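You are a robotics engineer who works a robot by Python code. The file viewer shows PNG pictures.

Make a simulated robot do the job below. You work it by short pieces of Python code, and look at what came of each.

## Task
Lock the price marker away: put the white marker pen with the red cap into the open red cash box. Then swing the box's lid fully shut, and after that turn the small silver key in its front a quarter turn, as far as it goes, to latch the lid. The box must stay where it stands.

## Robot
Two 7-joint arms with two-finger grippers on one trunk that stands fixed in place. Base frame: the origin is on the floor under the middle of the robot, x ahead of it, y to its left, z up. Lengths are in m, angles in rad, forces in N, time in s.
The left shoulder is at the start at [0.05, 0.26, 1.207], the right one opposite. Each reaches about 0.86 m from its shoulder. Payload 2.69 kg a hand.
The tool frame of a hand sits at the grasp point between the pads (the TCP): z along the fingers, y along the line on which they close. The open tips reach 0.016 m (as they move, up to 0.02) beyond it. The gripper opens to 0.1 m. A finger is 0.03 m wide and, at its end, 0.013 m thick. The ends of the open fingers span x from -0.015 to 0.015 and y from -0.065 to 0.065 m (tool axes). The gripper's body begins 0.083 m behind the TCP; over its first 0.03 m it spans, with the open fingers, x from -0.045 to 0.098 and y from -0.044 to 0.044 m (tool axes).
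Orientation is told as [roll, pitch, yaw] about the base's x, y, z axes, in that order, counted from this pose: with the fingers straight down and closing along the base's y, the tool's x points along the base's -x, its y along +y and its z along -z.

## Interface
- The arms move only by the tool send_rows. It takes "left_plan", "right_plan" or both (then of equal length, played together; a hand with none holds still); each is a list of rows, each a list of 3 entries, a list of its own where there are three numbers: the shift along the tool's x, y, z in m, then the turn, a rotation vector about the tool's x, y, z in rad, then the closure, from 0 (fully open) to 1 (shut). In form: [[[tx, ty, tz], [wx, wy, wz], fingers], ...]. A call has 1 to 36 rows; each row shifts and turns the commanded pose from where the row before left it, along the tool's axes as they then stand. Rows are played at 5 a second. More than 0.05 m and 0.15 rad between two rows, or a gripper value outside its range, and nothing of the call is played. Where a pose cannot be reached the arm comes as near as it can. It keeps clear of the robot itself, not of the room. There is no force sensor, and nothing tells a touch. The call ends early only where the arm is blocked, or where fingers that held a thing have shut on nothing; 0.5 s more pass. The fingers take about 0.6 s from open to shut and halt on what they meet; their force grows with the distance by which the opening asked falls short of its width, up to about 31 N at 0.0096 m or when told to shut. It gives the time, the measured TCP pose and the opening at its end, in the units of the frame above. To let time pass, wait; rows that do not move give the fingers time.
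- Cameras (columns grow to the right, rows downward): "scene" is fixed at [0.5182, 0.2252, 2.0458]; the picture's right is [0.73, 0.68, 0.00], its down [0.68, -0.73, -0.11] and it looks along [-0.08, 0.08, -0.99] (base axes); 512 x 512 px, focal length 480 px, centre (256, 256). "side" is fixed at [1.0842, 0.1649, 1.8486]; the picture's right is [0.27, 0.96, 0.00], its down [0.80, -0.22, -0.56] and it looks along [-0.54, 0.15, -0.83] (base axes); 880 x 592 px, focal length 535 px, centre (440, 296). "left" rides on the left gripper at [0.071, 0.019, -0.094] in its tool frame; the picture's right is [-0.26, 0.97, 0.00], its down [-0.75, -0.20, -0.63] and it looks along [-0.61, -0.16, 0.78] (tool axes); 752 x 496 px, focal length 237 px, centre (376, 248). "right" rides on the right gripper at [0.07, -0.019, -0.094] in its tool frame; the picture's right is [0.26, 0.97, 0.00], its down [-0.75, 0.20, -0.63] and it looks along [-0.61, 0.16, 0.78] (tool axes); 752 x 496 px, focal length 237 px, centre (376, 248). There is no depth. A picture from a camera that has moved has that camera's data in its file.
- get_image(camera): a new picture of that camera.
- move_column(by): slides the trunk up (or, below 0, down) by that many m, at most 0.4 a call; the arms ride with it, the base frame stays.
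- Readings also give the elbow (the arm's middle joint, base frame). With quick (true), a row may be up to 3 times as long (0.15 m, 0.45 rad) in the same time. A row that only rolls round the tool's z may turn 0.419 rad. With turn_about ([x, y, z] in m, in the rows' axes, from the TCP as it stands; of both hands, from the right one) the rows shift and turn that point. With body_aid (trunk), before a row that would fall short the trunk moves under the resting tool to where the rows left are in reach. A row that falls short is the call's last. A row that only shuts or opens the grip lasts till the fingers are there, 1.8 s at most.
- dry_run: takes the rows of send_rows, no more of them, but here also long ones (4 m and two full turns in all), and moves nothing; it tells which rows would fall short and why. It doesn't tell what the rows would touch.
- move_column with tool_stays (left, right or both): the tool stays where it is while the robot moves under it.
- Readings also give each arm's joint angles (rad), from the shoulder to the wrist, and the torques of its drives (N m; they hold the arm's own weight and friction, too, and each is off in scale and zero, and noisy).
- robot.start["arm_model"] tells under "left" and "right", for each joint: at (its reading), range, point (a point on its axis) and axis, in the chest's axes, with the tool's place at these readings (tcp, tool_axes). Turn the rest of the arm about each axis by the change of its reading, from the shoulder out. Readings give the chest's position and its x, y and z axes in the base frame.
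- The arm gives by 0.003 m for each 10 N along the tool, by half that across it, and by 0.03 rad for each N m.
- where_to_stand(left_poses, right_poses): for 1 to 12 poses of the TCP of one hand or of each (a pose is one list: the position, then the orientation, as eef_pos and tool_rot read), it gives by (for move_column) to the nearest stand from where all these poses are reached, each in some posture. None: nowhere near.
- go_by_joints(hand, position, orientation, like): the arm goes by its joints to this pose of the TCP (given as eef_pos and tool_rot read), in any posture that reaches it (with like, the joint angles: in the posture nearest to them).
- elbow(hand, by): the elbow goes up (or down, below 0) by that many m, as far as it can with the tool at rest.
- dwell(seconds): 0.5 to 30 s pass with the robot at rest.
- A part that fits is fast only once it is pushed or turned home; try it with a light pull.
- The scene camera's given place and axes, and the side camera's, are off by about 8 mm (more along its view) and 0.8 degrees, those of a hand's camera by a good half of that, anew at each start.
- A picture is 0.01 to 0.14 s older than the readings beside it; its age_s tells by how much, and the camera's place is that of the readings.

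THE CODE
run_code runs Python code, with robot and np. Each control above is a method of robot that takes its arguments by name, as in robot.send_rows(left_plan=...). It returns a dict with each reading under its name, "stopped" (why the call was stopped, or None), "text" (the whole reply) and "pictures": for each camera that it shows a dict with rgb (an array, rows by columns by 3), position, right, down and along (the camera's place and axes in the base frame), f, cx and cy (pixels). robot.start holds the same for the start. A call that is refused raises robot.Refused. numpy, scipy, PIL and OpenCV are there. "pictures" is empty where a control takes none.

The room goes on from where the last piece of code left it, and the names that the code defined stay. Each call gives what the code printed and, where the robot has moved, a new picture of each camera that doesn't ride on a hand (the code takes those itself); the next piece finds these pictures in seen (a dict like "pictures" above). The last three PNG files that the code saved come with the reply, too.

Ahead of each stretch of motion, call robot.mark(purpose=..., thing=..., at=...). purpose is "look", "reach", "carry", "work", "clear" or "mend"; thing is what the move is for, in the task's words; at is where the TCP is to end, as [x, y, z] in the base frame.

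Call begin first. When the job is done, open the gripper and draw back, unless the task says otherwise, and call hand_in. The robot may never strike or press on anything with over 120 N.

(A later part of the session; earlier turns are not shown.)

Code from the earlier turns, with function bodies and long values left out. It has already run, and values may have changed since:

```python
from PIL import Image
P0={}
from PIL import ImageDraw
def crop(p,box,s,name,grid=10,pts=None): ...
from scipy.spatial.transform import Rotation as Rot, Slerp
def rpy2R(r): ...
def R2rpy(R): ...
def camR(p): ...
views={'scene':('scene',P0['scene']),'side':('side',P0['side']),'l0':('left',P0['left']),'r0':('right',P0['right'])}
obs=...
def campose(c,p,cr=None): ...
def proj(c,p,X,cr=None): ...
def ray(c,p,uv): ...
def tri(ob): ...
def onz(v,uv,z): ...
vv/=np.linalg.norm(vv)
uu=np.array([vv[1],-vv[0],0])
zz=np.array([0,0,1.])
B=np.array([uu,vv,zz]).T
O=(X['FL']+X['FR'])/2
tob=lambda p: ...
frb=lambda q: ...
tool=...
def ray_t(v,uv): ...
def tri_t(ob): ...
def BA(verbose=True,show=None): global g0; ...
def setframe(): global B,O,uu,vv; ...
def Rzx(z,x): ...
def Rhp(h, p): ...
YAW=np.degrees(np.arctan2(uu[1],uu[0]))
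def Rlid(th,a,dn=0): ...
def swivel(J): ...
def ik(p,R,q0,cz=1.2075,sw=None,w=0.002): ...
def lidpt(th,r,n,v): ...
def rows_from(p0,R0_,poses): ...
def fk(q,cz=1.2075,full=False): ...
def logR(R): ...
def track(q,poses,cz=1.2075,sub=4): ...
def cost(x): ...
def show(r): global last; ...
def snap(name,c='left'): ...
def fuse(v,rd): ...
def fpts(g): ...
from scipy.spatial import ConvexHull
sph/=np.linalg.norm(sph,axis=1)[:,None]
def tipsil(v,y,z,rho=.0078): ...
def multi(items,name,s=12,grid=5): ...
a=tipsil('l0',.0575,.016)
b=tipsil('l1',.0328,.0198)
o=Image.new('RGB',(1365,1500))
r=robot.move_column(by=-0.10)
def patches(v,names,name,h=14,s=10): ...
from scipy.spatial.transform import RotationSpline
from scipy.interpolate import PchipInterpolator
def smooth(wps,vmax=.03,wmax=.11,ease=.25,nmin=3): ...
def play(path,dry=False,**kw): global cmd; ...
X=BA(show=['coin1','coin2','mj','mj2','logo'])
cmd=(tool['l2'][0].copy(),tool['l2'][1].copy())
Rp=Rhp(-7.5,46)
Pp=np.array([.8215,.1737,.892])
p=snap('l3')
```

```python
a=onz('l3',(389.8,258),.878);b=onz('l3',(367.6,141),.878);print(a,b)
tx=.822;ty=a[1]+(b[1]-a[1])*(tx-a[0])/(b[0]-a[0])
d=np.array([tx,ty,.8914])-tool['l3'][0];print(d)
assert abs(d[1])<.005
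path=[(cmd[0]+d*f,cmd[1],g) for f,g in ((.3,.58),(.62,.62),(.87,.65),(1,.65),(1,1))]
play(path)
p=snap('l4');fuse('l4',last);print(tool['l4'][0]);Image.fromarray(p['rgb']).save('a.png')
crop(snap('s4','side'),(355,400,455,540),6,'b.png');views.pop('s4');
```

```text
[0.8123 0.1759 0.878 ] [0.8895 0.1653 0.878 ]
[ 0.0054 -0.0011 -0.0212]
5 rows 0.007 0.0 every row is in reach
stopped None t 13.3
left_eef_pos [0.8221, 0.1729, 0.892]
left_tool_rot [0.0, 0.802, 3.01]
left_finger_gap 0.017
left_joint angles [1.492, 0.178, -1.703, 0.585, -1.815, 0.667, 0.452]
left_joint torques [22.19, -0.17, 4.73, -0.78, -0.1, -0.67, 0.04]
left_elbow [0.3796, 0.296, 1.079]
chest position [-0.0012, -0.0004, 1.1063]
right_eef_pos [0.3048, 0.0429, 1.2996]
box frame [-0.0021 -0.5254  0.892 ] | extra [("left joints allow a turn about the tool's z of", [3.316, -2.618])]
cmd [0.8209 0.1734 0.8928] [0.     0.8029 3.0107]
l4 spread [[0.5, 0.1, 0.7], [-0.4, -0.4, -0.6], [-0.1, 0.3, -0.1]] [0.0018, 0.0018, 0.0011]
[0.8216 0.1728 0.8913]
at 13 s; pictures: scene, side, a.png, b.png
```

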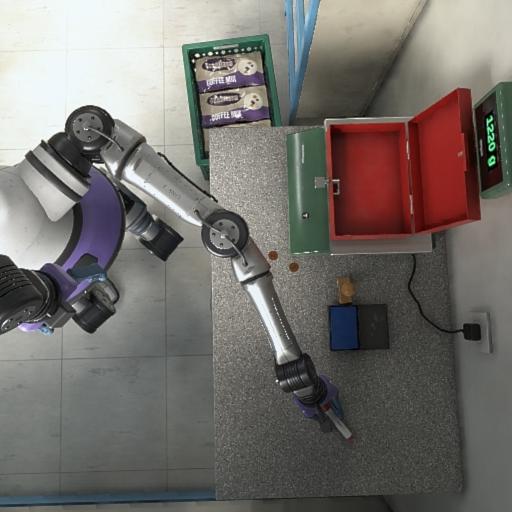

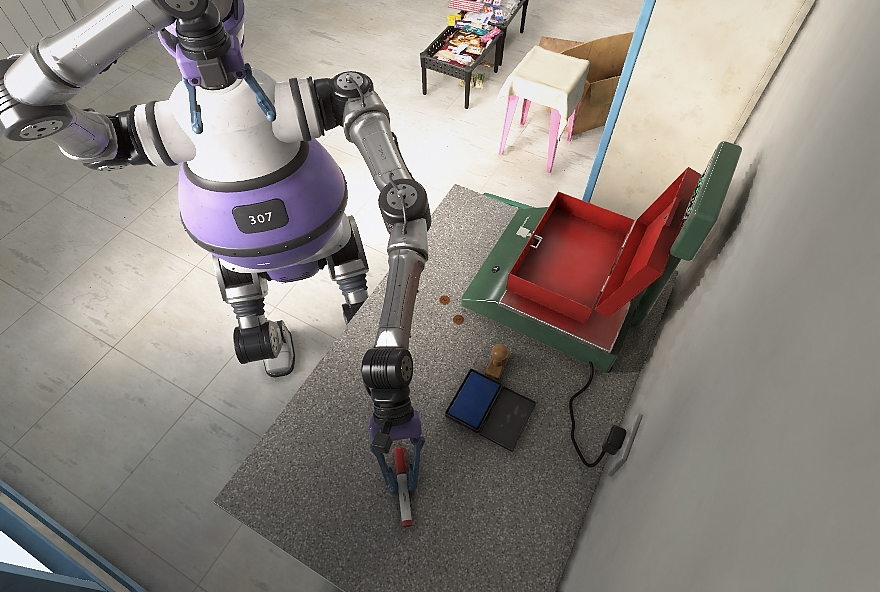

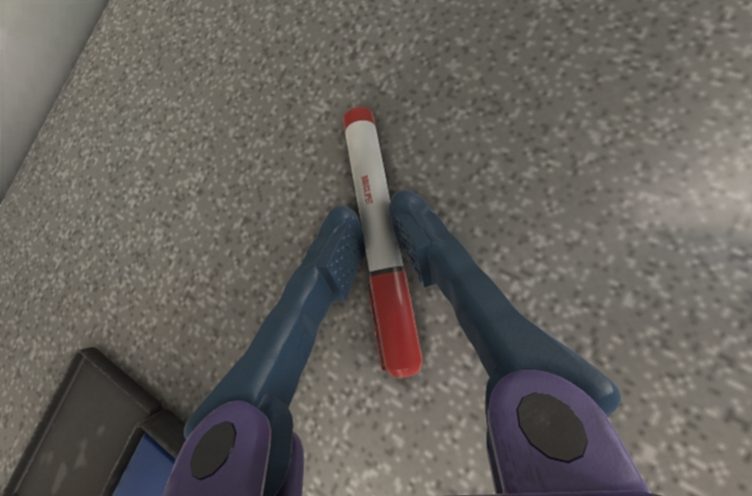

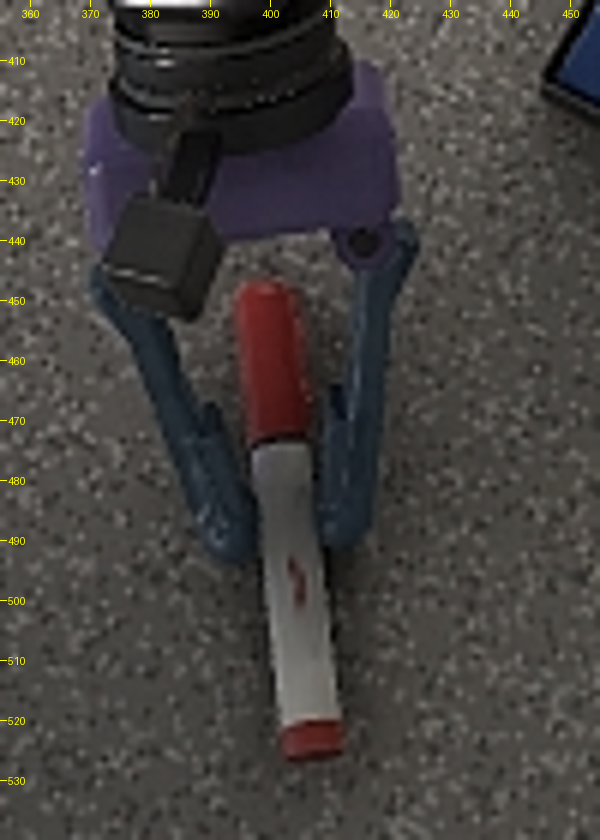

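```python
setframe()
for n in ['FL','FR','BL','BR','FRb','FLb','BRb','LRL','LRR','LTL','LTR','kOL','kOR','kIL','kIR','camRoot','camElbow','plFR','plFL']: print(n,tob(X[n]))
HU,HZ=0.168,1.028
Rpl=Rhp(YAW-65,46)
def Rkey(t): t=np.radians(t);return Rzx(uu,-vv*np.cos(t)+zz*np.sin(t))
def Rh(a,roll,dn=0):
    # tool heading a deg from -v toward +u, roll 90 = camera up, 0 = camera to the right
    R=Rhp(YAW-90+a,90-dn);return R@Rot.from_rotvec([0,0,np.radians(90-roll)]).as_matrix()
print(Rh(90,0)-Rkey(0))
seq=[(frb([.03,-.3,1.08]),Rhp(-13,46),1),(frb([.088,0,1.085]),Rpl,1),(frb([.088,0,.999]),Rpl,1),(frb([.08,.06,1.10]),Rh(28,90,30),.5),
(frb([.17,.165,1.155]),Rh(35,100),.5),(lidpt(105,.135,.013,.104),Rh(35,100),.5)]
for th in (85,65,45,25,10): seq.append((lidpt(th,.135,.013,.108),Rh(35,15+(th-10)*85/95),.6))
seq+=[(frb([.01,.16,1.06]),Rh(35,15),.6),(frb([-.06,.11,1.04]),Rh(55,10),.6),(frb([-.075,0,1.007]),Rkey(0),.7),(frb([-.033,0,1.007]),Rkey(0),.7),(frb([-.033,0,1.007]),Rkey(90),.7),(frb([-.09,0,1.03]),Rkey(90),.7)]
for up in (0,.05,.10,.15):
    print(up,robot.dry_run(left_plan=rows_from(*cmd,[(a-zz*up,b,c) for a,b,c in seq]))['text'])
    q=np.array(last['left_joint angles'])
    if up in(0,.1):
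        for o in track(q,seq,1.1063+up,sub=12): print(np.round(o[0],2),round(o[1],3),round(o[2],3),np.round(fk(o[0],1.1063+up,True)[2][3],2))
```

```text
FL [0.0002 0.1241 1.0254]
FR [-0.0002 -0.1241  1.0271]
BL [0.1662 0.1251 1.0254]
BR [ 0.1663 -0.1237  1.0269]
FRb [-0.0006 -0.1251  0.9753]
FLb [-0.0025  0.1236  0.9768]
BRb [ 0.1669 -0.1242  0.9747]
LRL [0.2133 0.1249 1.1907]
LRR [ 0.2136 -0.1252  1.1926]
LTL [0.2387 0.1237 1.1852]
LTR [ 0.2404 -0.1247  1.1852]
kOL [-0.0351  0.0121  1.0065]
kOR [-0.0352 -0.0131  1.008 ]
kIL [-0.014   0.0114  1.0073]
kIR [-0.0138 -0.013   1.008 ]
camRoot [0.0174 0.0009 1.0076]
camElbow [ 0.0158 -0.0283  1.0102]
plFR [-0.0001 -0.1588  0.971 ]
plFL [-0.0009  0.1593  0.9695]
[[-0.0005  0.      0.0005]
 [-0.0005 -0.     -0.0005]
 [ 0.      0.     -0.    ]]
0 left hand would fall short: row 17 (row 17: joint 4 at its end (1 is at the shoulder); short by 0.015 m and 0.0 rad; the last pose is in reach with the trunk moved by 0.05 m; with body_aid the robot looks for a place from which the rows are in reach)
[ 1.85  0.94 -1.64  1.41 -1.65  0.97  0.3 ] 0.0 0.0 [0.25 0.51 1.16]
[ 1.89  1.52 -1.54  1.36 -1.24  1.22 -0.53] 0.0 0.0 [0.08 0.59 1.12]
[ 1.77  1.58 -1.66  1.43 -1.15  0.99 -0.62] 0.0 0.0 [0.07 0.59 1.11]
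[ 1.89  1.74 -1.53  1.45 -1.06  1.05 -0.67] 0.0 0.0 [0.02 0.59 1.1 ]
[ 2.03  1.67 -1.75  0.93 -0.35  0.95 -1.16] 0.0 0.0 [0.04 0.59 1.1 ]
[ 1.95  1.46 -1.84  0.76 -0.14  0.9  -1.26] 0.0 0.0 [0.1  0.59 1.12]
[ 2.03  1.66 -1.77  1.09 -0.38  0.78 -1.4 ] 0.0 0.0 [0.04 0.59 1.1 ]
[ 2.05  1.82 -1.74  1.35 -0.51  0.71 -1.6 ] 0.0 0.0 [-0.    0.58  1.08]
[ 2.09  1.96 -1.77  1.54 -0.58  0.65 -1.87] 0.0 0.0 [-0.04  0.57  1.05]
[ 2.18  2.09 -1.87  1.67 -0.65  0.63 -2.19] 0.0 0.0 [-0.07  0.56  1.02]
[ 2.27  2.17 -1.96  1.72 -0.7   0.64 -2.45] 0.0 0.0 [-0.08  0.54  0.99]
[ 2.24  2.28 -1.86  1.71 -0.69  0.79 -2.47] 0.0 0.0 [-0.11  0.52  0.98]
[ 1.75  2.44 -1.86  2.29 -0.95 -0.06 -2.23] 0.0 0.0 [-0.18  0.49  1.06]
[ 1.33  1.56 -1.78  2.45 -0.33 -1.74 -2.86] 0.011 0.014 [0.07 0.59 1.1 ]
[ 1.36  1.59 -1.75  2.37 -0.28 -1.6  -2.86] 0.0 0.0 [0.06 0.59 1.1 ]
[ 1.37  1.59 -1.77  2.37 -0.28 -1.6  -1.29] 0.0 0.0 [0.06 0.59 1.1 ]
[ 1.38  1.54 -1.77  2.47 -0.29 -1.78 -1.34] 0.026 0.032 [0.08 0.59 1.1 ]
0.05 every row is in reach
0.1 every row is in reach
[ 1.71  0.97 -1.72  1.47 -1.76  0.77  0.38] 0.0 0.0 [0.25 0.52 1.23]
[ 1.71  1.59 -1.64  1.43 -1.14  0.95 -0.64] 0.0 0.0 [0.06 0.59 1.21]
[ 1.58  1.57 -1.78  1.41 -0.98  0.72 -0.81] 0.0 0.0 [0.07 0.59 1.2 ]
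[ 1.7   1.79 -1.67  1.5  -0.84  0.78 -0.92] 0.0 0.0 [-0.    0.59  1.2 ]
[ 2.01  1.69 -2.1   0.93  0.1   0.93 -1.53] 0.0 0.0 [0.04 0.59 1.19]
[ 1.89  1.44 -2.23  0.76  0.43  0.92 -1.65] 0.0 0.0 [0.11 0.59 1.21]
[ 2.05  1.68 -2.1   1.09  0.06  0.75 -1.82] 0.0 0.0 [0.04 0.59 1.19]
[ 2.06  1.86 -2.03  1.35 -0.12  0.66 -2.04] 0.0 0.0 [-0.01  0.58  1.16]
[ 2.11  2.   -2.05  1.52 -0.22  0.61 -2.33] 0.0 0.0 [-0.05  0.57  1.14]
[ 2.21  2.13 -2.14  1.62 -0.32  0.6  -2.64] 0.0 0.0 [-0.07  0.55  1.1 ]
[ 2.3   2.22 -2.22  1.63 -0.41  0.62 -2.89] 0.0 0.0 [-0.08  0.53  1.07]
[ 2.22  2.32 -2.11  1.62 -0.41  0.76 -2.89] 0.0 0.0 [-0.11  0.51  1.07]
[ 2.09  2.53 -2.22  2.16 -0.53  0.05 -2.97] 0.007 0.023 [-0.17  0.46  1.07]
[ 1.61  1.36 -2.44  2.31 -0.43 -1.87 -2.53] 0.0 0.0 [0.13 0.58 1.19]
[ 1.65  1.39 -2.42  2.2  -0.4  -1.72 -2.53] 0.0 0.0 [0.12 0.58 1.2 ]
[ 1.5   1.41 -2.25  2.2  -0.42 -1.71 -0.99] 0.0 0.0 [0.12 0.58 1.19]
[ 1.49  1.43 -2.26  2.4  -0.46 -1.88 -1.06] 0.0 0.0 [0.11 0.58 1.19]
0.15 every row is in reach
at 13 s; pictures: scene, side
```

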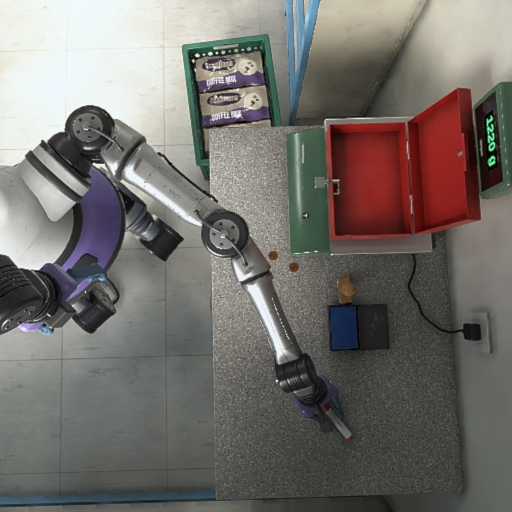

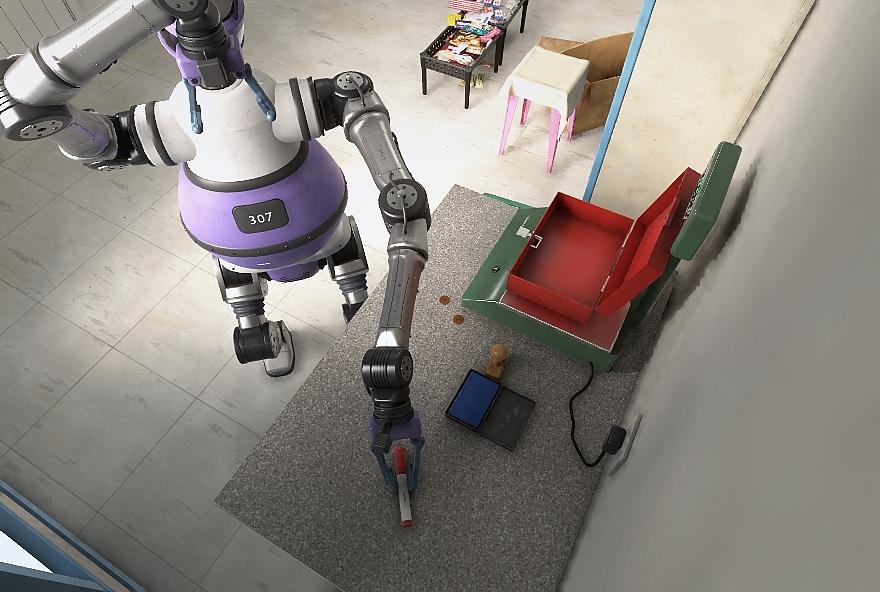

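```python
robot.mark(purpose='carry',thing='white marker pen with the red cap',at=[float(a) for a in frb([.088,0,.999])])
r=robot.move_column(by=0.10);show(r)
p=snap('l5');fuse('l5',last);Image.fromarray(p['rgb']).save('a.png')
assert r['left_finger_gap']>.013 and r['stopped'] is None
cmd=(tool['l5'][0].copy(),tool['l5'][1].copy())
path=smooth([(*cmd,1),(frb([.04,-.30,1.078]),Rhp(-13,46),1),(frb([.080,-.06,1.085]),Rhp(-19,46),1),(frb([.088,0,1.06]),Rpl,1)],vmax=[.035,.035,.02])
play(path)
p=snap('l6');fuse('l6',last);print(tob(tool['l6'][0]));Image.fromarray(p['rgb']).save('b.png')
patches('l6',list(X),'c.png',h=20,s=7)
```

```text
stopped None t 15.1
left_eef_pos [0.8237, 0.1724, 0.9924]
left_tool_rot [0.0, 0.806, 3.01]
left_finger_gap 0.017
left_joint angles [1.496, 0.176, -1.719, 0.583, -1.801, 0.66, 0.452]
left_joint torques [23.02, -0.24, 4.54, -0.4, -0.03, -0.58, 0.01]
left_elbow [0.3749, 0.2985, 1.1793]
chest position [-0.0008, 0.0002, 1.206]
right_eef_pos [0.3062, 0.044, 1.3983]
box frame [-0.0012 -0.527   0.9924] | extra []
l5 spread [[1.5, -0.4, 1.4], [-0.4, -0.2, -0.9], [-1.1, 0.6, -0.6]] [0.0024, 0.0017, 0.0009]
20 rows 0.037 0.014 every row is in reach
stopped None t 19.4
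left_eef_pos [0.5175, 0.6122, 1.0594]
left_tool_rot [0.001, 0.803, 2.784]
left_finger_gap 0.017
left_joint angles [1.573, 1.58, -1.587, 1.412, -1.086, 0.887, -0.703]
left_joint torques [7.52, -0.94, 8.33, -0.07, 0.59, -0.54, 0.0]
left_elbow [0.0661, 0.5888, 1.207]
chest position [-0.0004, 0.0001, 1.208]
right_eef_pos [0.3059, 0.0441, 1.3987]
box frame [0.0917 0.0008 1.0594] | extra [("left joints allow a turn about the tool's z of", [2.269, -3.665])]
cmd [0.5155 0.6091 1.06  ] [0.     0.8029 2.7888]
l6 spread [[1.1, 0.1, -0.1], [0.4, 0.1, 1.2], [-1.5, -0.2, -1.1]] [0.0024, 0.0023, 0.0005]
[0.0907 0.0015 1.0595]
coin1 [630.8 179.5]
coin2 [584.4 147.5]
T [573.2 229.4]
FR [600.2  68.2]
BL [227.5 411.3]
BR [326.2  51.7]
FRb [551.  124.5]
FLb [484.  458.5]
inkA [413.9  54.4]
inkC [529.8  58.8]
kOL [599.2 322.4]
kOR [609.4 279.5]
kIL [559.3 311. ]
kIR [567.7 270.5]
camElbow [520.5 234.3]
camRoot [506.4 280. ]
plFR [555.7  87.9]
BRb [348.  103.7]
at 19 s; pictures: scene, side, a.png, b.png, c.png
```

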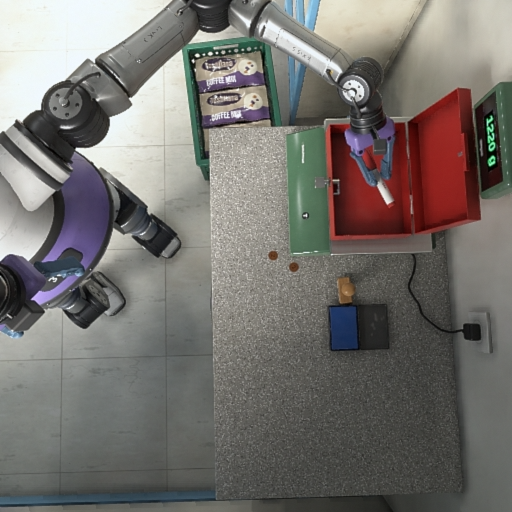

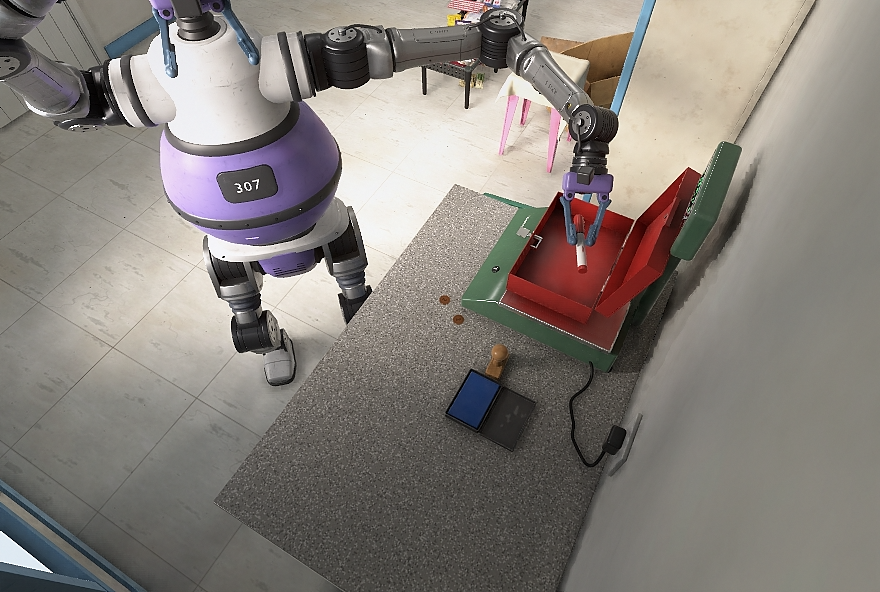

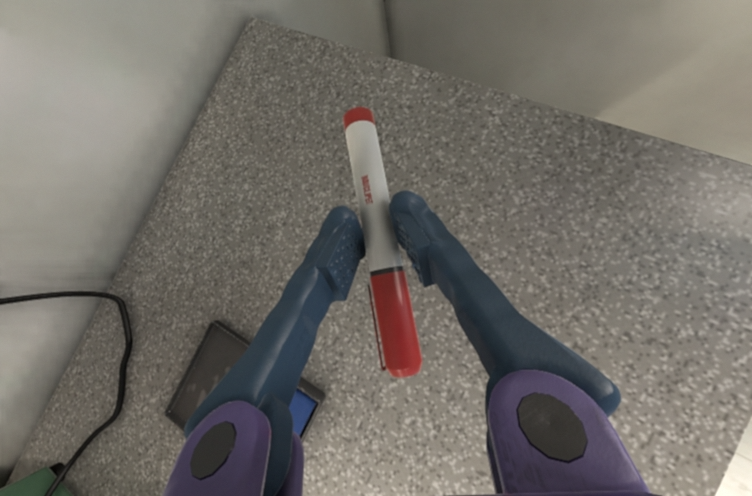

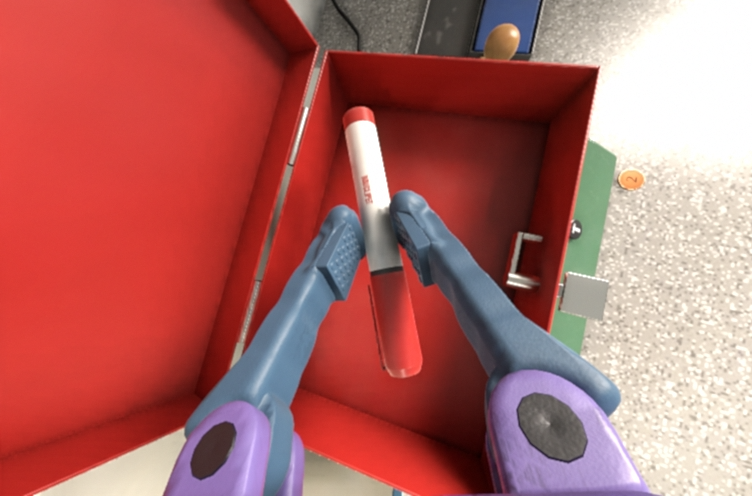

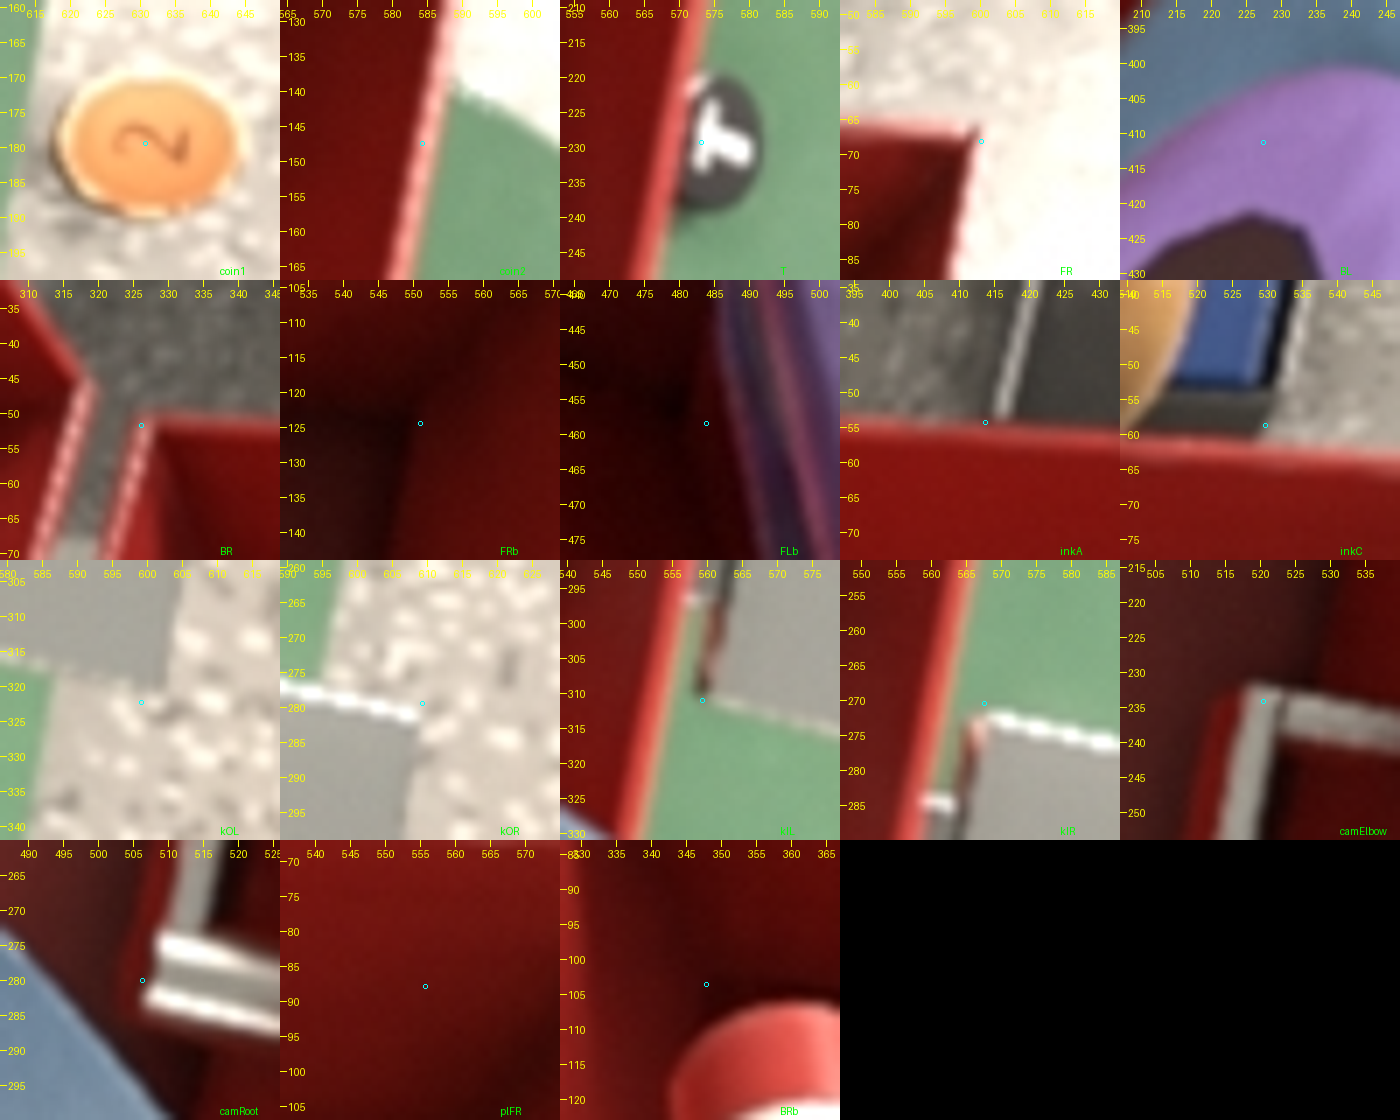

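```python
for n,uv in dict(coin1=(631.2,179.5),T=(575.6,229.5),FR=(600.3,66),BR=(326,50.4),kOL=(602.5,321),kOR=(609.6,280.7),kIL=(559,310.7),kIR=(566,271.6),camElbow=(520.5,234.5)).items(): obs[n]['l6']=uv
obs['logo']['l3']=(373.7,193.2);obs['mj2']['l3']=(366.5,134.2)
X=BA(show=['FR','BR','FL','BL','FRb','BRb','kOL','kOR','kIL','kIR','LRL','LTL','plFR']);setframe()
o,d=ray(*views['l6'],(549.5,124))
for z in(.972,.975,.978): print(z,tob(o+d*(z-o[2])/d[2]))
dz=.9985-tool['l6'][0][2];tgt=cmd[0]+zz*dz-uu*.002
path=[(cmd[0]+(tgt-cmd[0])*f,cmd[1],1) for f in (.12,.34,.58,.78,.91,.975,1)]
play(path)
p=snap('l7');fuse('l7',last);print(tob(tool['l7'][0]));Image.fromarray(p['rgb']).save('a.png')
sc=robot.get_image(camera='scene')['pictures']['scene']
assert last['stopped'] is None
up=frb([.085,.07,1.095])
robot.mark(purpose='clear',thing='white marker pen with the red cap',at=[float(a) for a in up])
path=[(*cmd,.62)]+smooth([(*cmd,.62),(frb([.083,.015,1.035]),Rpl,.58),(up,Rh(28,90,30),.45)],vmax=[.018,.025])
play(path)
p=snap('l8');fuse('l8',last);print(tob(tool['l8'][0]));Image.fromarray(p['rgb']).save('b.png')
multi([(sc,(300,75,512,265)),(robot.get_image(camera='scene')['pictures']['scene'],(300,75,512,265))],'c.png',s=3,grid=20)
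```

```text
scene [ 0.0056  0.0008  0.0001 -0.0044  0.0011 -0.0065]
side [ 0.0004  0.0018 -0.002  -0.0053  0.0041  0.0051]
left [-0.001   0.0005  0.0091  0.0029 -0.0009 -0.0035]
right [ 0.0005  0.0016  0.0012 -0.0008 -0.0045  0.0034]
g [ 0.0101  0.0523  0.0079  0.0105  0.0437 -0.0206  0.0122  0.0326 -0.0752]
FL [0.3657 0.6351 1.0259] [0.0002 0.124  1.0259] [0.001  0.001  0.0021] {'scene': 0.4, 'side': 0.3, 'l0': 0.2, 'r0': 0.3}
FR [0.541  0.4589 1.0278] [ 0.0002 -0.1245  1.0278] [0.0009 0.0006 0.0017] {'scene': 0.6, 'side': 0.5, 'l0': 0.5, 'r0': 0.2, 'l6': 0.2}
BL [0.4827 0.7528 1.0259] [0.1661 0.125  1.0259] [0.0011 0.0012 0.0021] {'scene': 0.4, 'side': 0.3, 'l0': 0.5, 'r0': 0.7}
BR [0.6582 0.5762 1.0276] [ 0.1661 -0.124   1.0276] [0.001  0.0006 0.0017] {'scene': 0.3, 'side': 0.4, 'r0': 0.1, 'l1': 0.2, 'l6': 0.1}
FRb [0.5407 0.4579 0.9757] [-0.0007 -0.125   0.9757] [0.0011 0.0008 0.0022] {'scene': 0.7, 'side': 0.3, 'l0': 0.2}
LRL [0.5163 0.7859 1.1911] [0.2132 0.1248 1.1911] [0.0011 0.0013 0.002 ] {'scene': 0.0, 'side': 0.1, 'r0': 0.0}
LTL [0.5352 0.8029 1.1856] [0.2387 0.1236 1.1856] [0.0014 0.0018 0.0026] {'scene': 0.6, 'side': 0.6}
kOL [0.42   0.5299 1.0081] [-0.0355  0.0111  1.0081] [0.001  0.0006 0.0018] {'scene': 0.4, 'side': 0.9, 'l0': 0.7, 'r0': 0.4, 'l6': 0.4}
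kOR [0.4369 0.5132 1.0081] [-0.0353 -0.0126  1.0081] [0.0009 0.0006 0.0018] {'scene': 0.4, 'side': 0.3, 'l0': 0.6, 'r0': 0.1, 'l6': 0.3}
kIL [0.4353 0.5453 1.0074] [-0.0138  0.0113  1.0074] [0.0009 0.0006 0.0018] {'scene': 0.2, 'side': 0.2, 'l0': 0.0, 'r0': 0.2, 'l6': 0.1}
kIR [0.4523 0.5288 1.0074] [-0.0134 -0.0124  1.0074] [0.0009 0.0006 0.0018] {'scene': 0.4, 'side': 1.0, 'l0': 0.6, 'r0': 0.2, 'l6': 0.3}
plFR [0.5649 0.4344 0.9714] [-0.0001 -0.1587  0.9714] [0.0011 0.0008 0.0022] {'scene': 0.2, 'side': 0.1, 'l0': 0.1}
BRb [0.659  0.5765 0.9752] [ 0.1668 -0.1242  0.9752] [0.0011 0.0014 0.0019] {'l1': 0.2, 'side': 0.4, 'l2': 0.2}
0.972 [-0.001  -0.1273  0.972 ]
0.975 [ 0.0001 -0.1252  0.975 ]
0.978 [ 0.0012 -0.1231  0.978 ]
7 rows 0.015 0.0 every row is in reach
stopped None t 21.1
left_eef_pos [0.5168, 0.6099, 0.9999]
left_tool_rot [-0.002, 0.804, 2.782]
left_finger_gap 0.017
left_joint angles [1.461, 1.566, -1.656, 1.405, -0.969, 0.726, -0.826]
left_joint torques [6.47, 0.81, 7.54, -0.32, 0.47, -0.18, -0.01]
left_elbow [0.0705, 0.5902, 1.2038]
chest position [-0.0005, 0.0, 1.208]
right_eef_pos [0.3058, 0.044, 1.3987]
box frame [ 0.0893 -0.0002  0.9999] | extra [("left joints allow a turn about the tool's z of", [2.094, -3.84])]
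cmd [0.514  0.6077 0.999 ] [0.     0.8029 2.7888]
l7 spread [[1.1, 0.1, -0.6], [0.5, -0.2, 1.1], [-1.6, 0.1, -0.4]] [0.0026, 0.0016, 0.0025]
[0.0885 0.0005 1.0005]
9 rows 0.023 0.068 every row is in reach
stopped None t 23.8
left_eef_pos [0.4663, 0.6588, 1.0964]
left_tool_rot [-0.001, 1.044, 2.833]
left_finger_gap 0.0554
left_joint angles [1.702, 1.775, -1.691, 1.435, -0.798, 0.812, -0.981]
left_joint torques [4.16, -2.27, 8.19, 0.39, 0.77, -0.37, 0.01]
left_elbow [0.0043, 0.5871, 1.1995]
chest position [-0.0003, 0.0001, 1.2076]
right_eef_pos [0.3061, 0.0441, 1.3986]
box frame [0.088  0.0701 1.0964] | extra [("left joints allow a turn about the tool's z of", [2.094, -4.189])]
cmd [0.4642 0.6566 1.095 ] [0.     1.0472 2.8411]
l8 spread [[0.1, 0.0, 0.1], [0.7, -0.0, 0.6], [-0.8, 0.0, -0.7]] [0.0037, 0.0022, 0.0019]
[0.088  0.0702 1.0963]
at 24 s; pictures: scene, side, a.png, b.png, c.png
```

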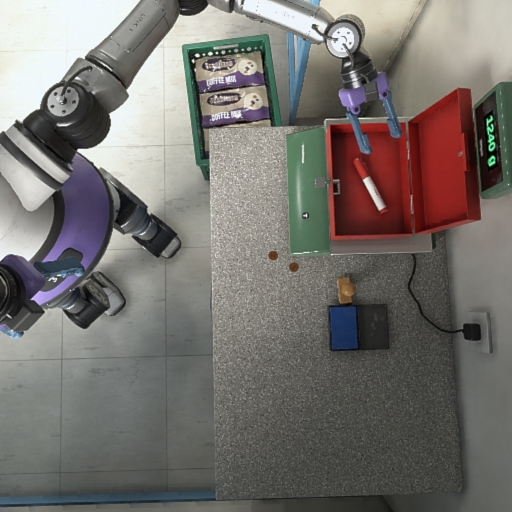

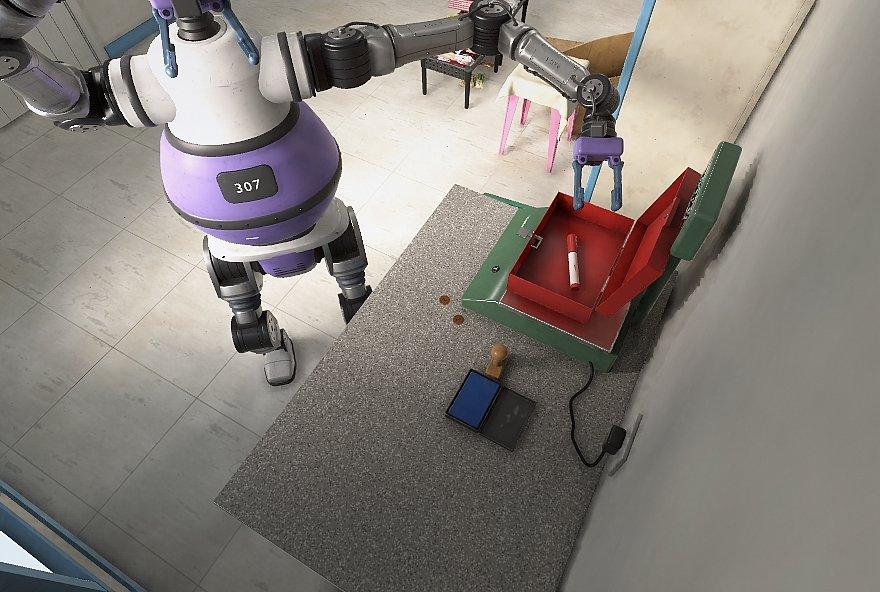

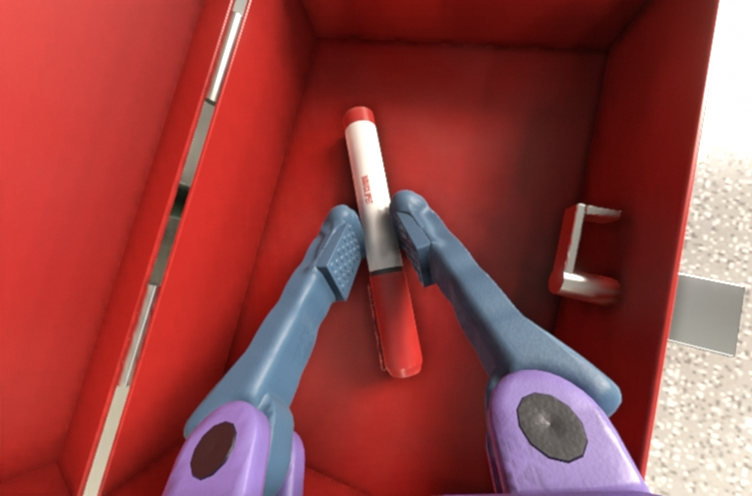

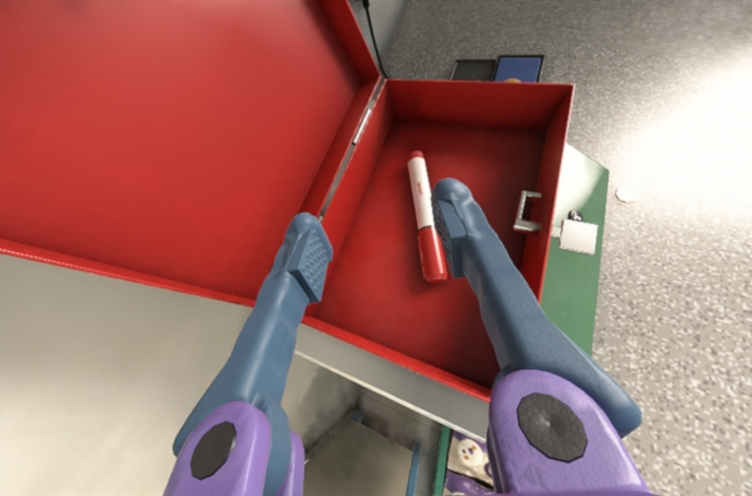

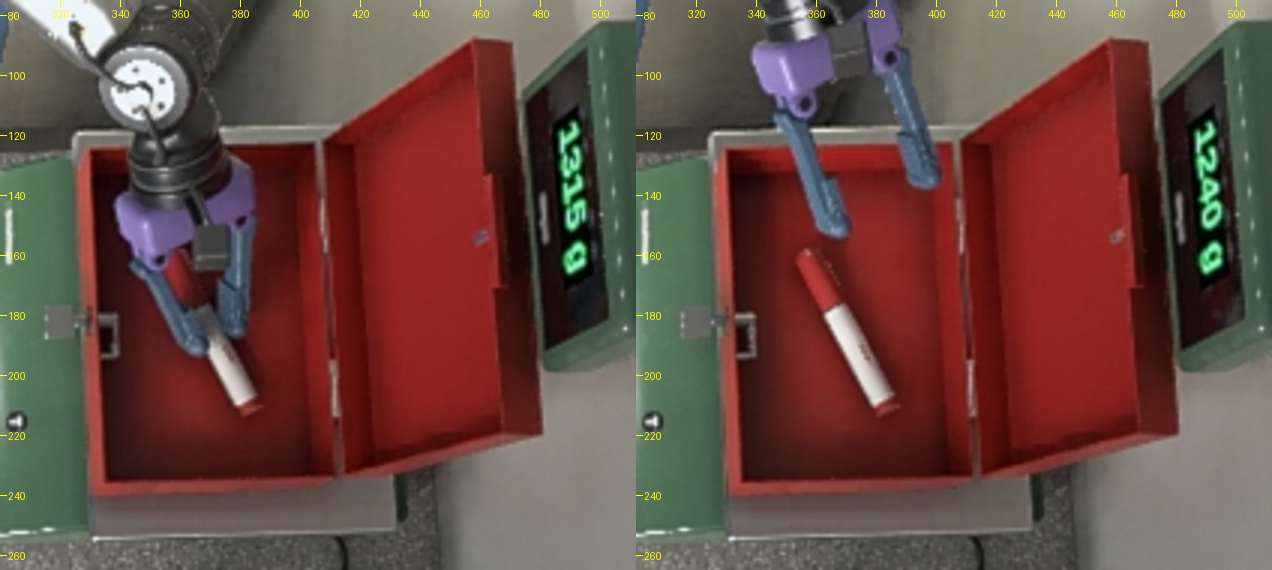

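```python
def gridbox(lo,hi,st=.004):
    ax=[np.linspace(a,b,max(2,int(np.ceil((b-a)/st))+1)) for a,b in zip(lo,hi)]
    G=np.stack(np.meshgrid(*ax,indexing='ij'),-1).reshape(-1,3);return G[((G==lo)|(G==hi)).any(1)]
_f=np.vstack([sph[:150]*.0083+[x,0,.088] for x in(-.0075,0,.0075)]+[gridbox([-.011,-.0075,.057],[.011,.008,.088],.002),gridbox([-.011,-.003,.012],[.011,.009,.058],.003),gridbox([-.013,-.009,-.008],[.013,.018,.012])])
_body=np.vstack([gridbox([-.024,-.045,-.125],[.024,.045,-.083],.008),gridbox([-.045,-.02,-.125],[-.02,.02,-.083],.008),gridbox([.05,0,-.125],[.098,.044,-.083],.008),gridbox([-.042,-.045,-.25],[.042,.045,-.125],.012)])
def hand(P,R,c):
    g=.1*(1-c);ph=np.arcsin((g/2+.008-.0326)/.088);F=_f@Rot.from_rotvec([-ph,0,0]).as_matrix().T+[0,.0326,-.076]
    T=lambda A:((P+A@R.T)-O)@B
    return dict(front=T(F),rear=T(F*[1,-1,1]),body=T(_body))
def sdbox(A,lo,hi):
    lo,hi=np.array(lo),np.array(hi);q=np.abs(A-(lo+hi)/2)-(hi-lo)/2;return (np.linalg.norm(np.maximum(q,0),axis=1)+np.minimum(q.max(1),0)).min()
W=.1248;HU,HZ=.1685,1.0278;ZR=1.0275
def dlid(A,th):
    t=np.radians(th);du=A[:,0]-HU;dz=A[:,2]-HZ;L=np.stack([-du*np.cos(t)+dz*np.sin(t),A[:,1],du*np.sin(t)+dz*np.cos(t)],1)
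    return min(sdbox(L,[.002,-W,.025],[.17,W,.0275]),sdbox(L,[.002,W-.002,0],[.17,W,.027]),sdbox(L,[.168,-W,0],[.17,W,.027]),sdbox(L,[.168,-.035,0],[.177,.035,.007]))
dbase=lambda A:sdbox(A,[0,-W,.973],[.1665,W,ZR])
ddisp=lambda A:min(sdbox(A,[.235,-.088,1.193],[.28,.088,1.295]),sdbox(A,[.295,-1,0],[1,1,2]),sdbox(A,[-.03,.49,0],[1,1,2]))
dkey=lambda A:sdbox(A,[-.036,-.013,1.004],[0,.013,1.009])
dscale=lambda A:min(sdbox(A,[-.003,-.161,.87],[.26,.161,.974]),sdbox(A,[-.05,-.161,.87],[.26,.161,.962]),sdbox(A,[-.10,-.161,.87],[.26,.161,.935]))
def report(path,th=None):
    for P,R,c in path:
        H=hand(P,R,c);A=np.vstack(list(H.values()));q=tob(P)
        s=f'{np.round(q,3)} c{c:.2f} base {dbase(A):.4f} disp {ddisp(A):.3f} key {dkey(A):.3f} scale {dscale(A):.3f}'
        if th is not None: s+=' lid '+str({k:round(float(dlid(a,th)),4) for k,a in H.items()})
        else:
            t0=np.degrees(np.arctan2(q[2]-HZ,HU-q[0]))-5.5;ts=np.arange(max(0,t0-14),t0+14,.5);ok=np.array([dlid(A,t)>.0005 for t in ts])
            ed=np.flatnonzero(np.diff(np.r_[0,ok,0]));s+=f' th {t0:.1f} free '+str([(round(float(ts[a]),1),round(float(ts[b-1]),1)) for a,b in zip(ed[::2],ed[1::2])])
        print(s)
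# the commanded pose as the readings show it
off=np.mean([tool['l6'][0]-np.array([.5155,.6091,1.06]),tool['l8'][0]-cmd[0]],0);print('off',off)
cmd=(cmd[0]+off,cmd[1])
R105=Rh(35,103);P105=lidpt(105.4,.135,.012,.103)
pre=P105-.055*R105[:,2]
path1=smooth([(*cmd,.45),(frb([.125,.135,1.145]),Rh(33,97,10),.42),(pre,R105,.42),(P105,R105,.45)],vmax=[.028,.022,.016])
report(path1,105.4)
def arc(th):
    f=(105.4-th)/(105.4-9)
    return (lidpt(th,.135+.005*f,.0125,.103+.011*f),Rh(35,103-91*f),float(np.interp(f,[0,.1,1],[.45,.6,.6])))
ths=[104,101,97,92.5,88,83.5,79,74.5,70,65,59,53,47,41,35,29.5,24.5,20,16.5,14]
path2=[arc(t) for t in ths]
report(path2)
play(path1+path2,dry=True)
```

```text
off [0.0014 0.0026 0.0004]
[0.09  0.079 1.102] c0.45 base 0.0539 disp 0.132 key 0.103 scale 0.107 lid {'front': 0.129, 'rear': 0.0591, 'body': 0.1062}
[0.095 0.094 1.114] c0.44 base 0.0660 disp 0.121 key 0.121 scale 0.119 lid {'front': 0.1214, 'rear': 0.0516, 'body': 0.1128}
[0.105 0.112 1.13 ] c0.43 base 0.0807 disp 0.107 key 0.147 scale 0.134 lid {'front': 0.11, 'rear': 0.043, 'body': 0.1214}
[0.117 0.127 1.141] c0.42 base 0.0923 disp 0.098 key 0.169 scale 0.145 lid {'front': 0.0976, 'rear': 0.0359, 'body': 0.1285}
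[0.131 0.14  1.147] c0.42 base 0.1005 disp 0.093 key 0.188 scale 0.149 lid {'front': 0.0833, 'rear': 0.0314, 'body': 0.1334}
[0.155 0.149 1.152] c0.42 base 0.1090 disp 0.085 key 0.210 scale 0.151 lid {'front': 0.0613, 'rear': 0.0281, 'body': 0.1263}
[0.178 0.151 1.154] c0.42 base 0.1178 disp 0.072 key 0.228 scale 0.149 lid {'front': 0.0402, 'rear': 0.0283, 'body': 0.1127}
[0.189 0.143 1.155] c0.42 base 0.1122 disp 0.060 key 0.234 scale 0.144 lid {'front': 0.0305, 'rear': 0.0202, 'body': 0.0984}
[0.199 0.133 1.155] c0.43 base 0.1059 disp 0.051 key 0.235 scale 0.140 lid {'front': 0.0267, 'rear': 0.0102, 'body': 0.0844}
[0.208 0.12  1.155] c0.44 base 0.0993 disp 0.042 key 0.231 scale 0.136 lid {'front': 0.024, 'rear': 0.0061, 'body': 0.0688}
[0.213 0.109 1.155] c0.45 base 0.0948 disp 0.037 key 0.226 scale 0.134 lid {'front': 0.0198, 'rear': 0.0039, 'body': 0.0568}
[0.216 0.103 1.155] c0.45 base 0.0925 disp 0.034 key 0.223 scale 0.133 lid {'front': 0.018, 'rear': 0.0022, 'body': 0.0504}
[0.213 0.103 1.156] c0.47 base 0.0933 disp 0.036 key 0.222 scale 0.135 th 103.8 free [(93.8, 104.3)]
[0.207 0.104 1.158] c0.52 base 0.0947 disp 0.032 key 0.221 scale 0.138 th 100.8 free [(91.8, 100.8)]
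[0.197 0.104 1.161] c0.58 base 0.0962 disp 0.028 key 0.217 scale 0.142 th 96.8 free [(88.8, 95.8)]
[0.187 0.104 1.163] c0.60 base 0.0974 disp 0.029 key 0.213 scale 0.144 th 92.3 free [(84.8, 90.8)]
[0.176 0.105 1.164] c0.60 base 0.0982 disp 0.034 key 0.207 scale 0.144 th 87.8 free [(80.3, 86.3)]
[0.166 0.105 1.164] c0.60 base 0.0986 disp 0.042 key 0.201 scale 0.143 th 83.2 free [(75.7, 82.2)]
[0.155 0.106 1.164] c0.60 base 0.0985 disp 0.051 key 0.195 scale 0.142 th 78.7 free [(71.2, 77.7)]
[0.144 0.107 1.163] c0.60 base 0.0979 disp 0.061 key 0.189 scale 0.139 th 74.2 free [(66.7, 73.2)]
[0.133 0.107 1.161] c0.60 base 0.0970 disp 0.072 key 0.183 scale 0.136 th 69.7 free [(61.7, 68.7)]
[0.122 0.108 1.157] c0.60 base 0.0950 disp 0.084 key 0.176 scale 0.131 th 64.7 free [(56.7, 64.2)]
[0.108 0.108 1.152] c0.60 base 0.0887 disp 0.097 key 0.165 scale 0.125 th 58.7 free [(50.2, 58.2)]
[0.096 0.109 1.145] c0.60 base 0.0796 disp 0.111 key 0.154 scale 0.119 th 52.7 free [(44.2, 52.7)]
[0.084 0.11  1.137] c0.60 base 0.0697 disp 0.125 key 0.143 scale 0.113 th 46.7 free [(38.2, 46.7)]
[0.072 0.11  1.128] c0.60 base 0.0596 disp 0.139 key 0.132 scale 0.105 th 40.7 free [(34.7, 41.2)]
[0.062 0.111 1.118] c0.60 base 0.0500 disp 0.139 key 0.120 scale 0.094 th 34.7 free [(29.2, 35.2)]
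[0.054 0.112 1.107] c0.60 base 0.0406 disp 0.140 key 0.110 scale 0.083 th 29.1 free [(24.1, 30.1)]
[0.047 0.112 1.097] c0.60 base 0.0298 disp 0.141 key 0.101 scale 0.072 th 24.1 free [(19.6, 25.6)]
[0.042 0.113 1.087] c0.60 base 0.0199 disp 0.143 key 0.095 scale 0.062 th 19.6 free [(15.6, 21.1)]
[0.038 0.113 1.079] c0.60 base 0.0120 disp 0.144 key 0.090 scale 0.054 th 16.1 free [(12.6, 18.1)]
[0.036 0.113 1.074] c0.60 base 0.0067 disp 0.145 key 0.088 scale 0.048 th 13.6 free [(10.0, 15.5)]
32 rows 0.026 0.106 every row is in reach
at 24 s; pictures: scene, side
```

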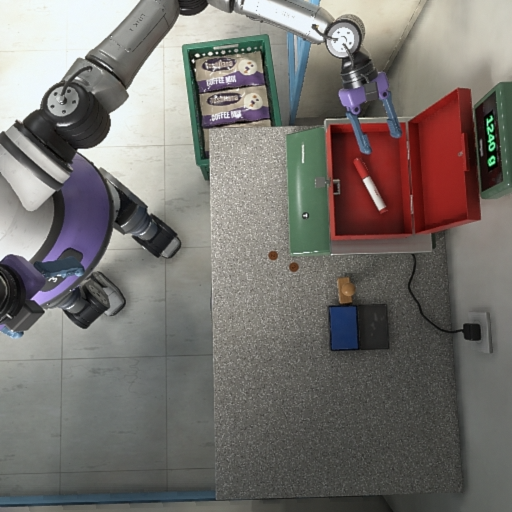

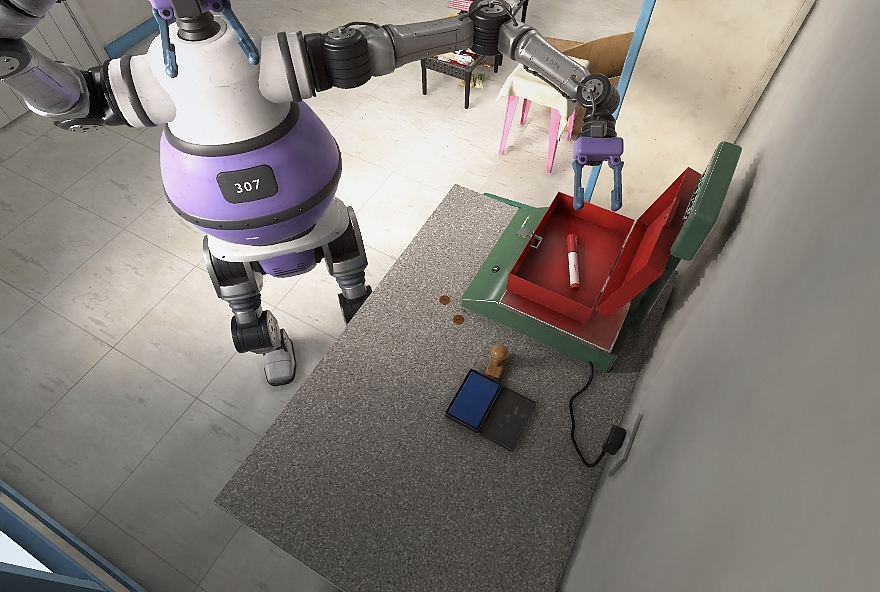

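```python
P105=lidpt(105.4,.135,.017,.103);pre=P105-.055*R105[:,2]
path1=smooth([(*cmd,.45),(frb([.128,.135,1.145]),Rh(33,97,10),.45),(pre,R105,.45),(P105,R105,.45)],vmax=[.028,.022,.015])
report(path1[-6:],105.4)
robot.mark(purpose='reach',thing="the cash box's lid",at=[float(a) for a in P105])
play(path1)
p=snap('l9');fuse('l9',last);print(tob(tool['l9'][0]),tob(cmd[0]));Image.fromarray(p['rgb']).save('a.png')
def fixed(name,b1=(290,50,512,265),b2=(480,110,750,325),s=3):
    multi([(robot.get_image(camera='scene')['pictures']['scene'],b1),(robot.get_image(camera='side')['pictures']['side'],b2)],name,s=s,grid=20)
fixed('b.png')
```

```text
[0.189 0.148 1.153] c0.45 base 0.1143 disp 0.061 key 0.236 scale 0.144 lid {'front': 0.0278, 'rear': 0.0242, 'body': 0.1022}
[0.198 0.139 1.153] c0.45 base 0.1087 disp 0.053 key 0.238 scale 0.141 lid {'front': 0.023, 'rear': 0.0157, 'body': 0.0902}
[0.206 0.13  1.153] c0.45 base 0.1030 disp 0.044 key 0.236 scale 0.138 lid {'front': 0.0214, 'rear': 0.0104, 'body': 0.0774}
[0.214 0.118 1.153] c0.45 base 0.0972 disp 0.036 key 0.232 scale 0.135 lid {'front': 0.0203, 'rear': 0.0097, 'body': 0.0635}
[0.219 0.108 1.153] c0.45 base 0.0932 disp 0.032 key 0.227 scale 0.133 lid {'front': 0.0173, 'rear': 0.0077, 'body': 0.0531}
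[0.221 0.103 1.153] c0.45 base 0.0913 disp 0.030 key 0.224 scale 0.132 lid {'front': 0.0162, 'rear': 0.0062, 'body': 0.0477}
13 rows 0.025 0.1 every row is in reach
stopped None t 26.8
left_eef_pos [0.5392, 0.7746, 1.154]
left_tool_rot [1.568, 1.339, -1.755]
left_finger_gap 0.0554
left_joint angles [1.775, 1.407, -2.129, 0.693, 0.443, 0.951, -1.583]
left_joint torques [8.72, -4.22, 5.61, -2.11, 1.06, 0.28, 0.0]
left_elbow [0.124, 0.5853, 1.212]
chest position [-0.0004, 0.0001, 1.2076]
right_eef_pos [0.3059, 0.044, 1.3987]
box frame [0.2214 0.1008 1.154 ] | extra [("left joints allow a turn about the tool's z of", [1.396, -4.538])]
cmd [0.5372 0.7757 1.1534] [ 1.5708  1.3439 -1.7491]
l9 spread [[0.3, -0.7, 0.4], [0.0, -0.5, 0.2], [-0.4, 1.1, -0.6]] [0.0019, 0.0012, 0.0016]
[0.2216 0.1015 1.1536] [0.2207 0.103  1.1534]
at 27 s; pictures: scene, side, a.png, b.png
```

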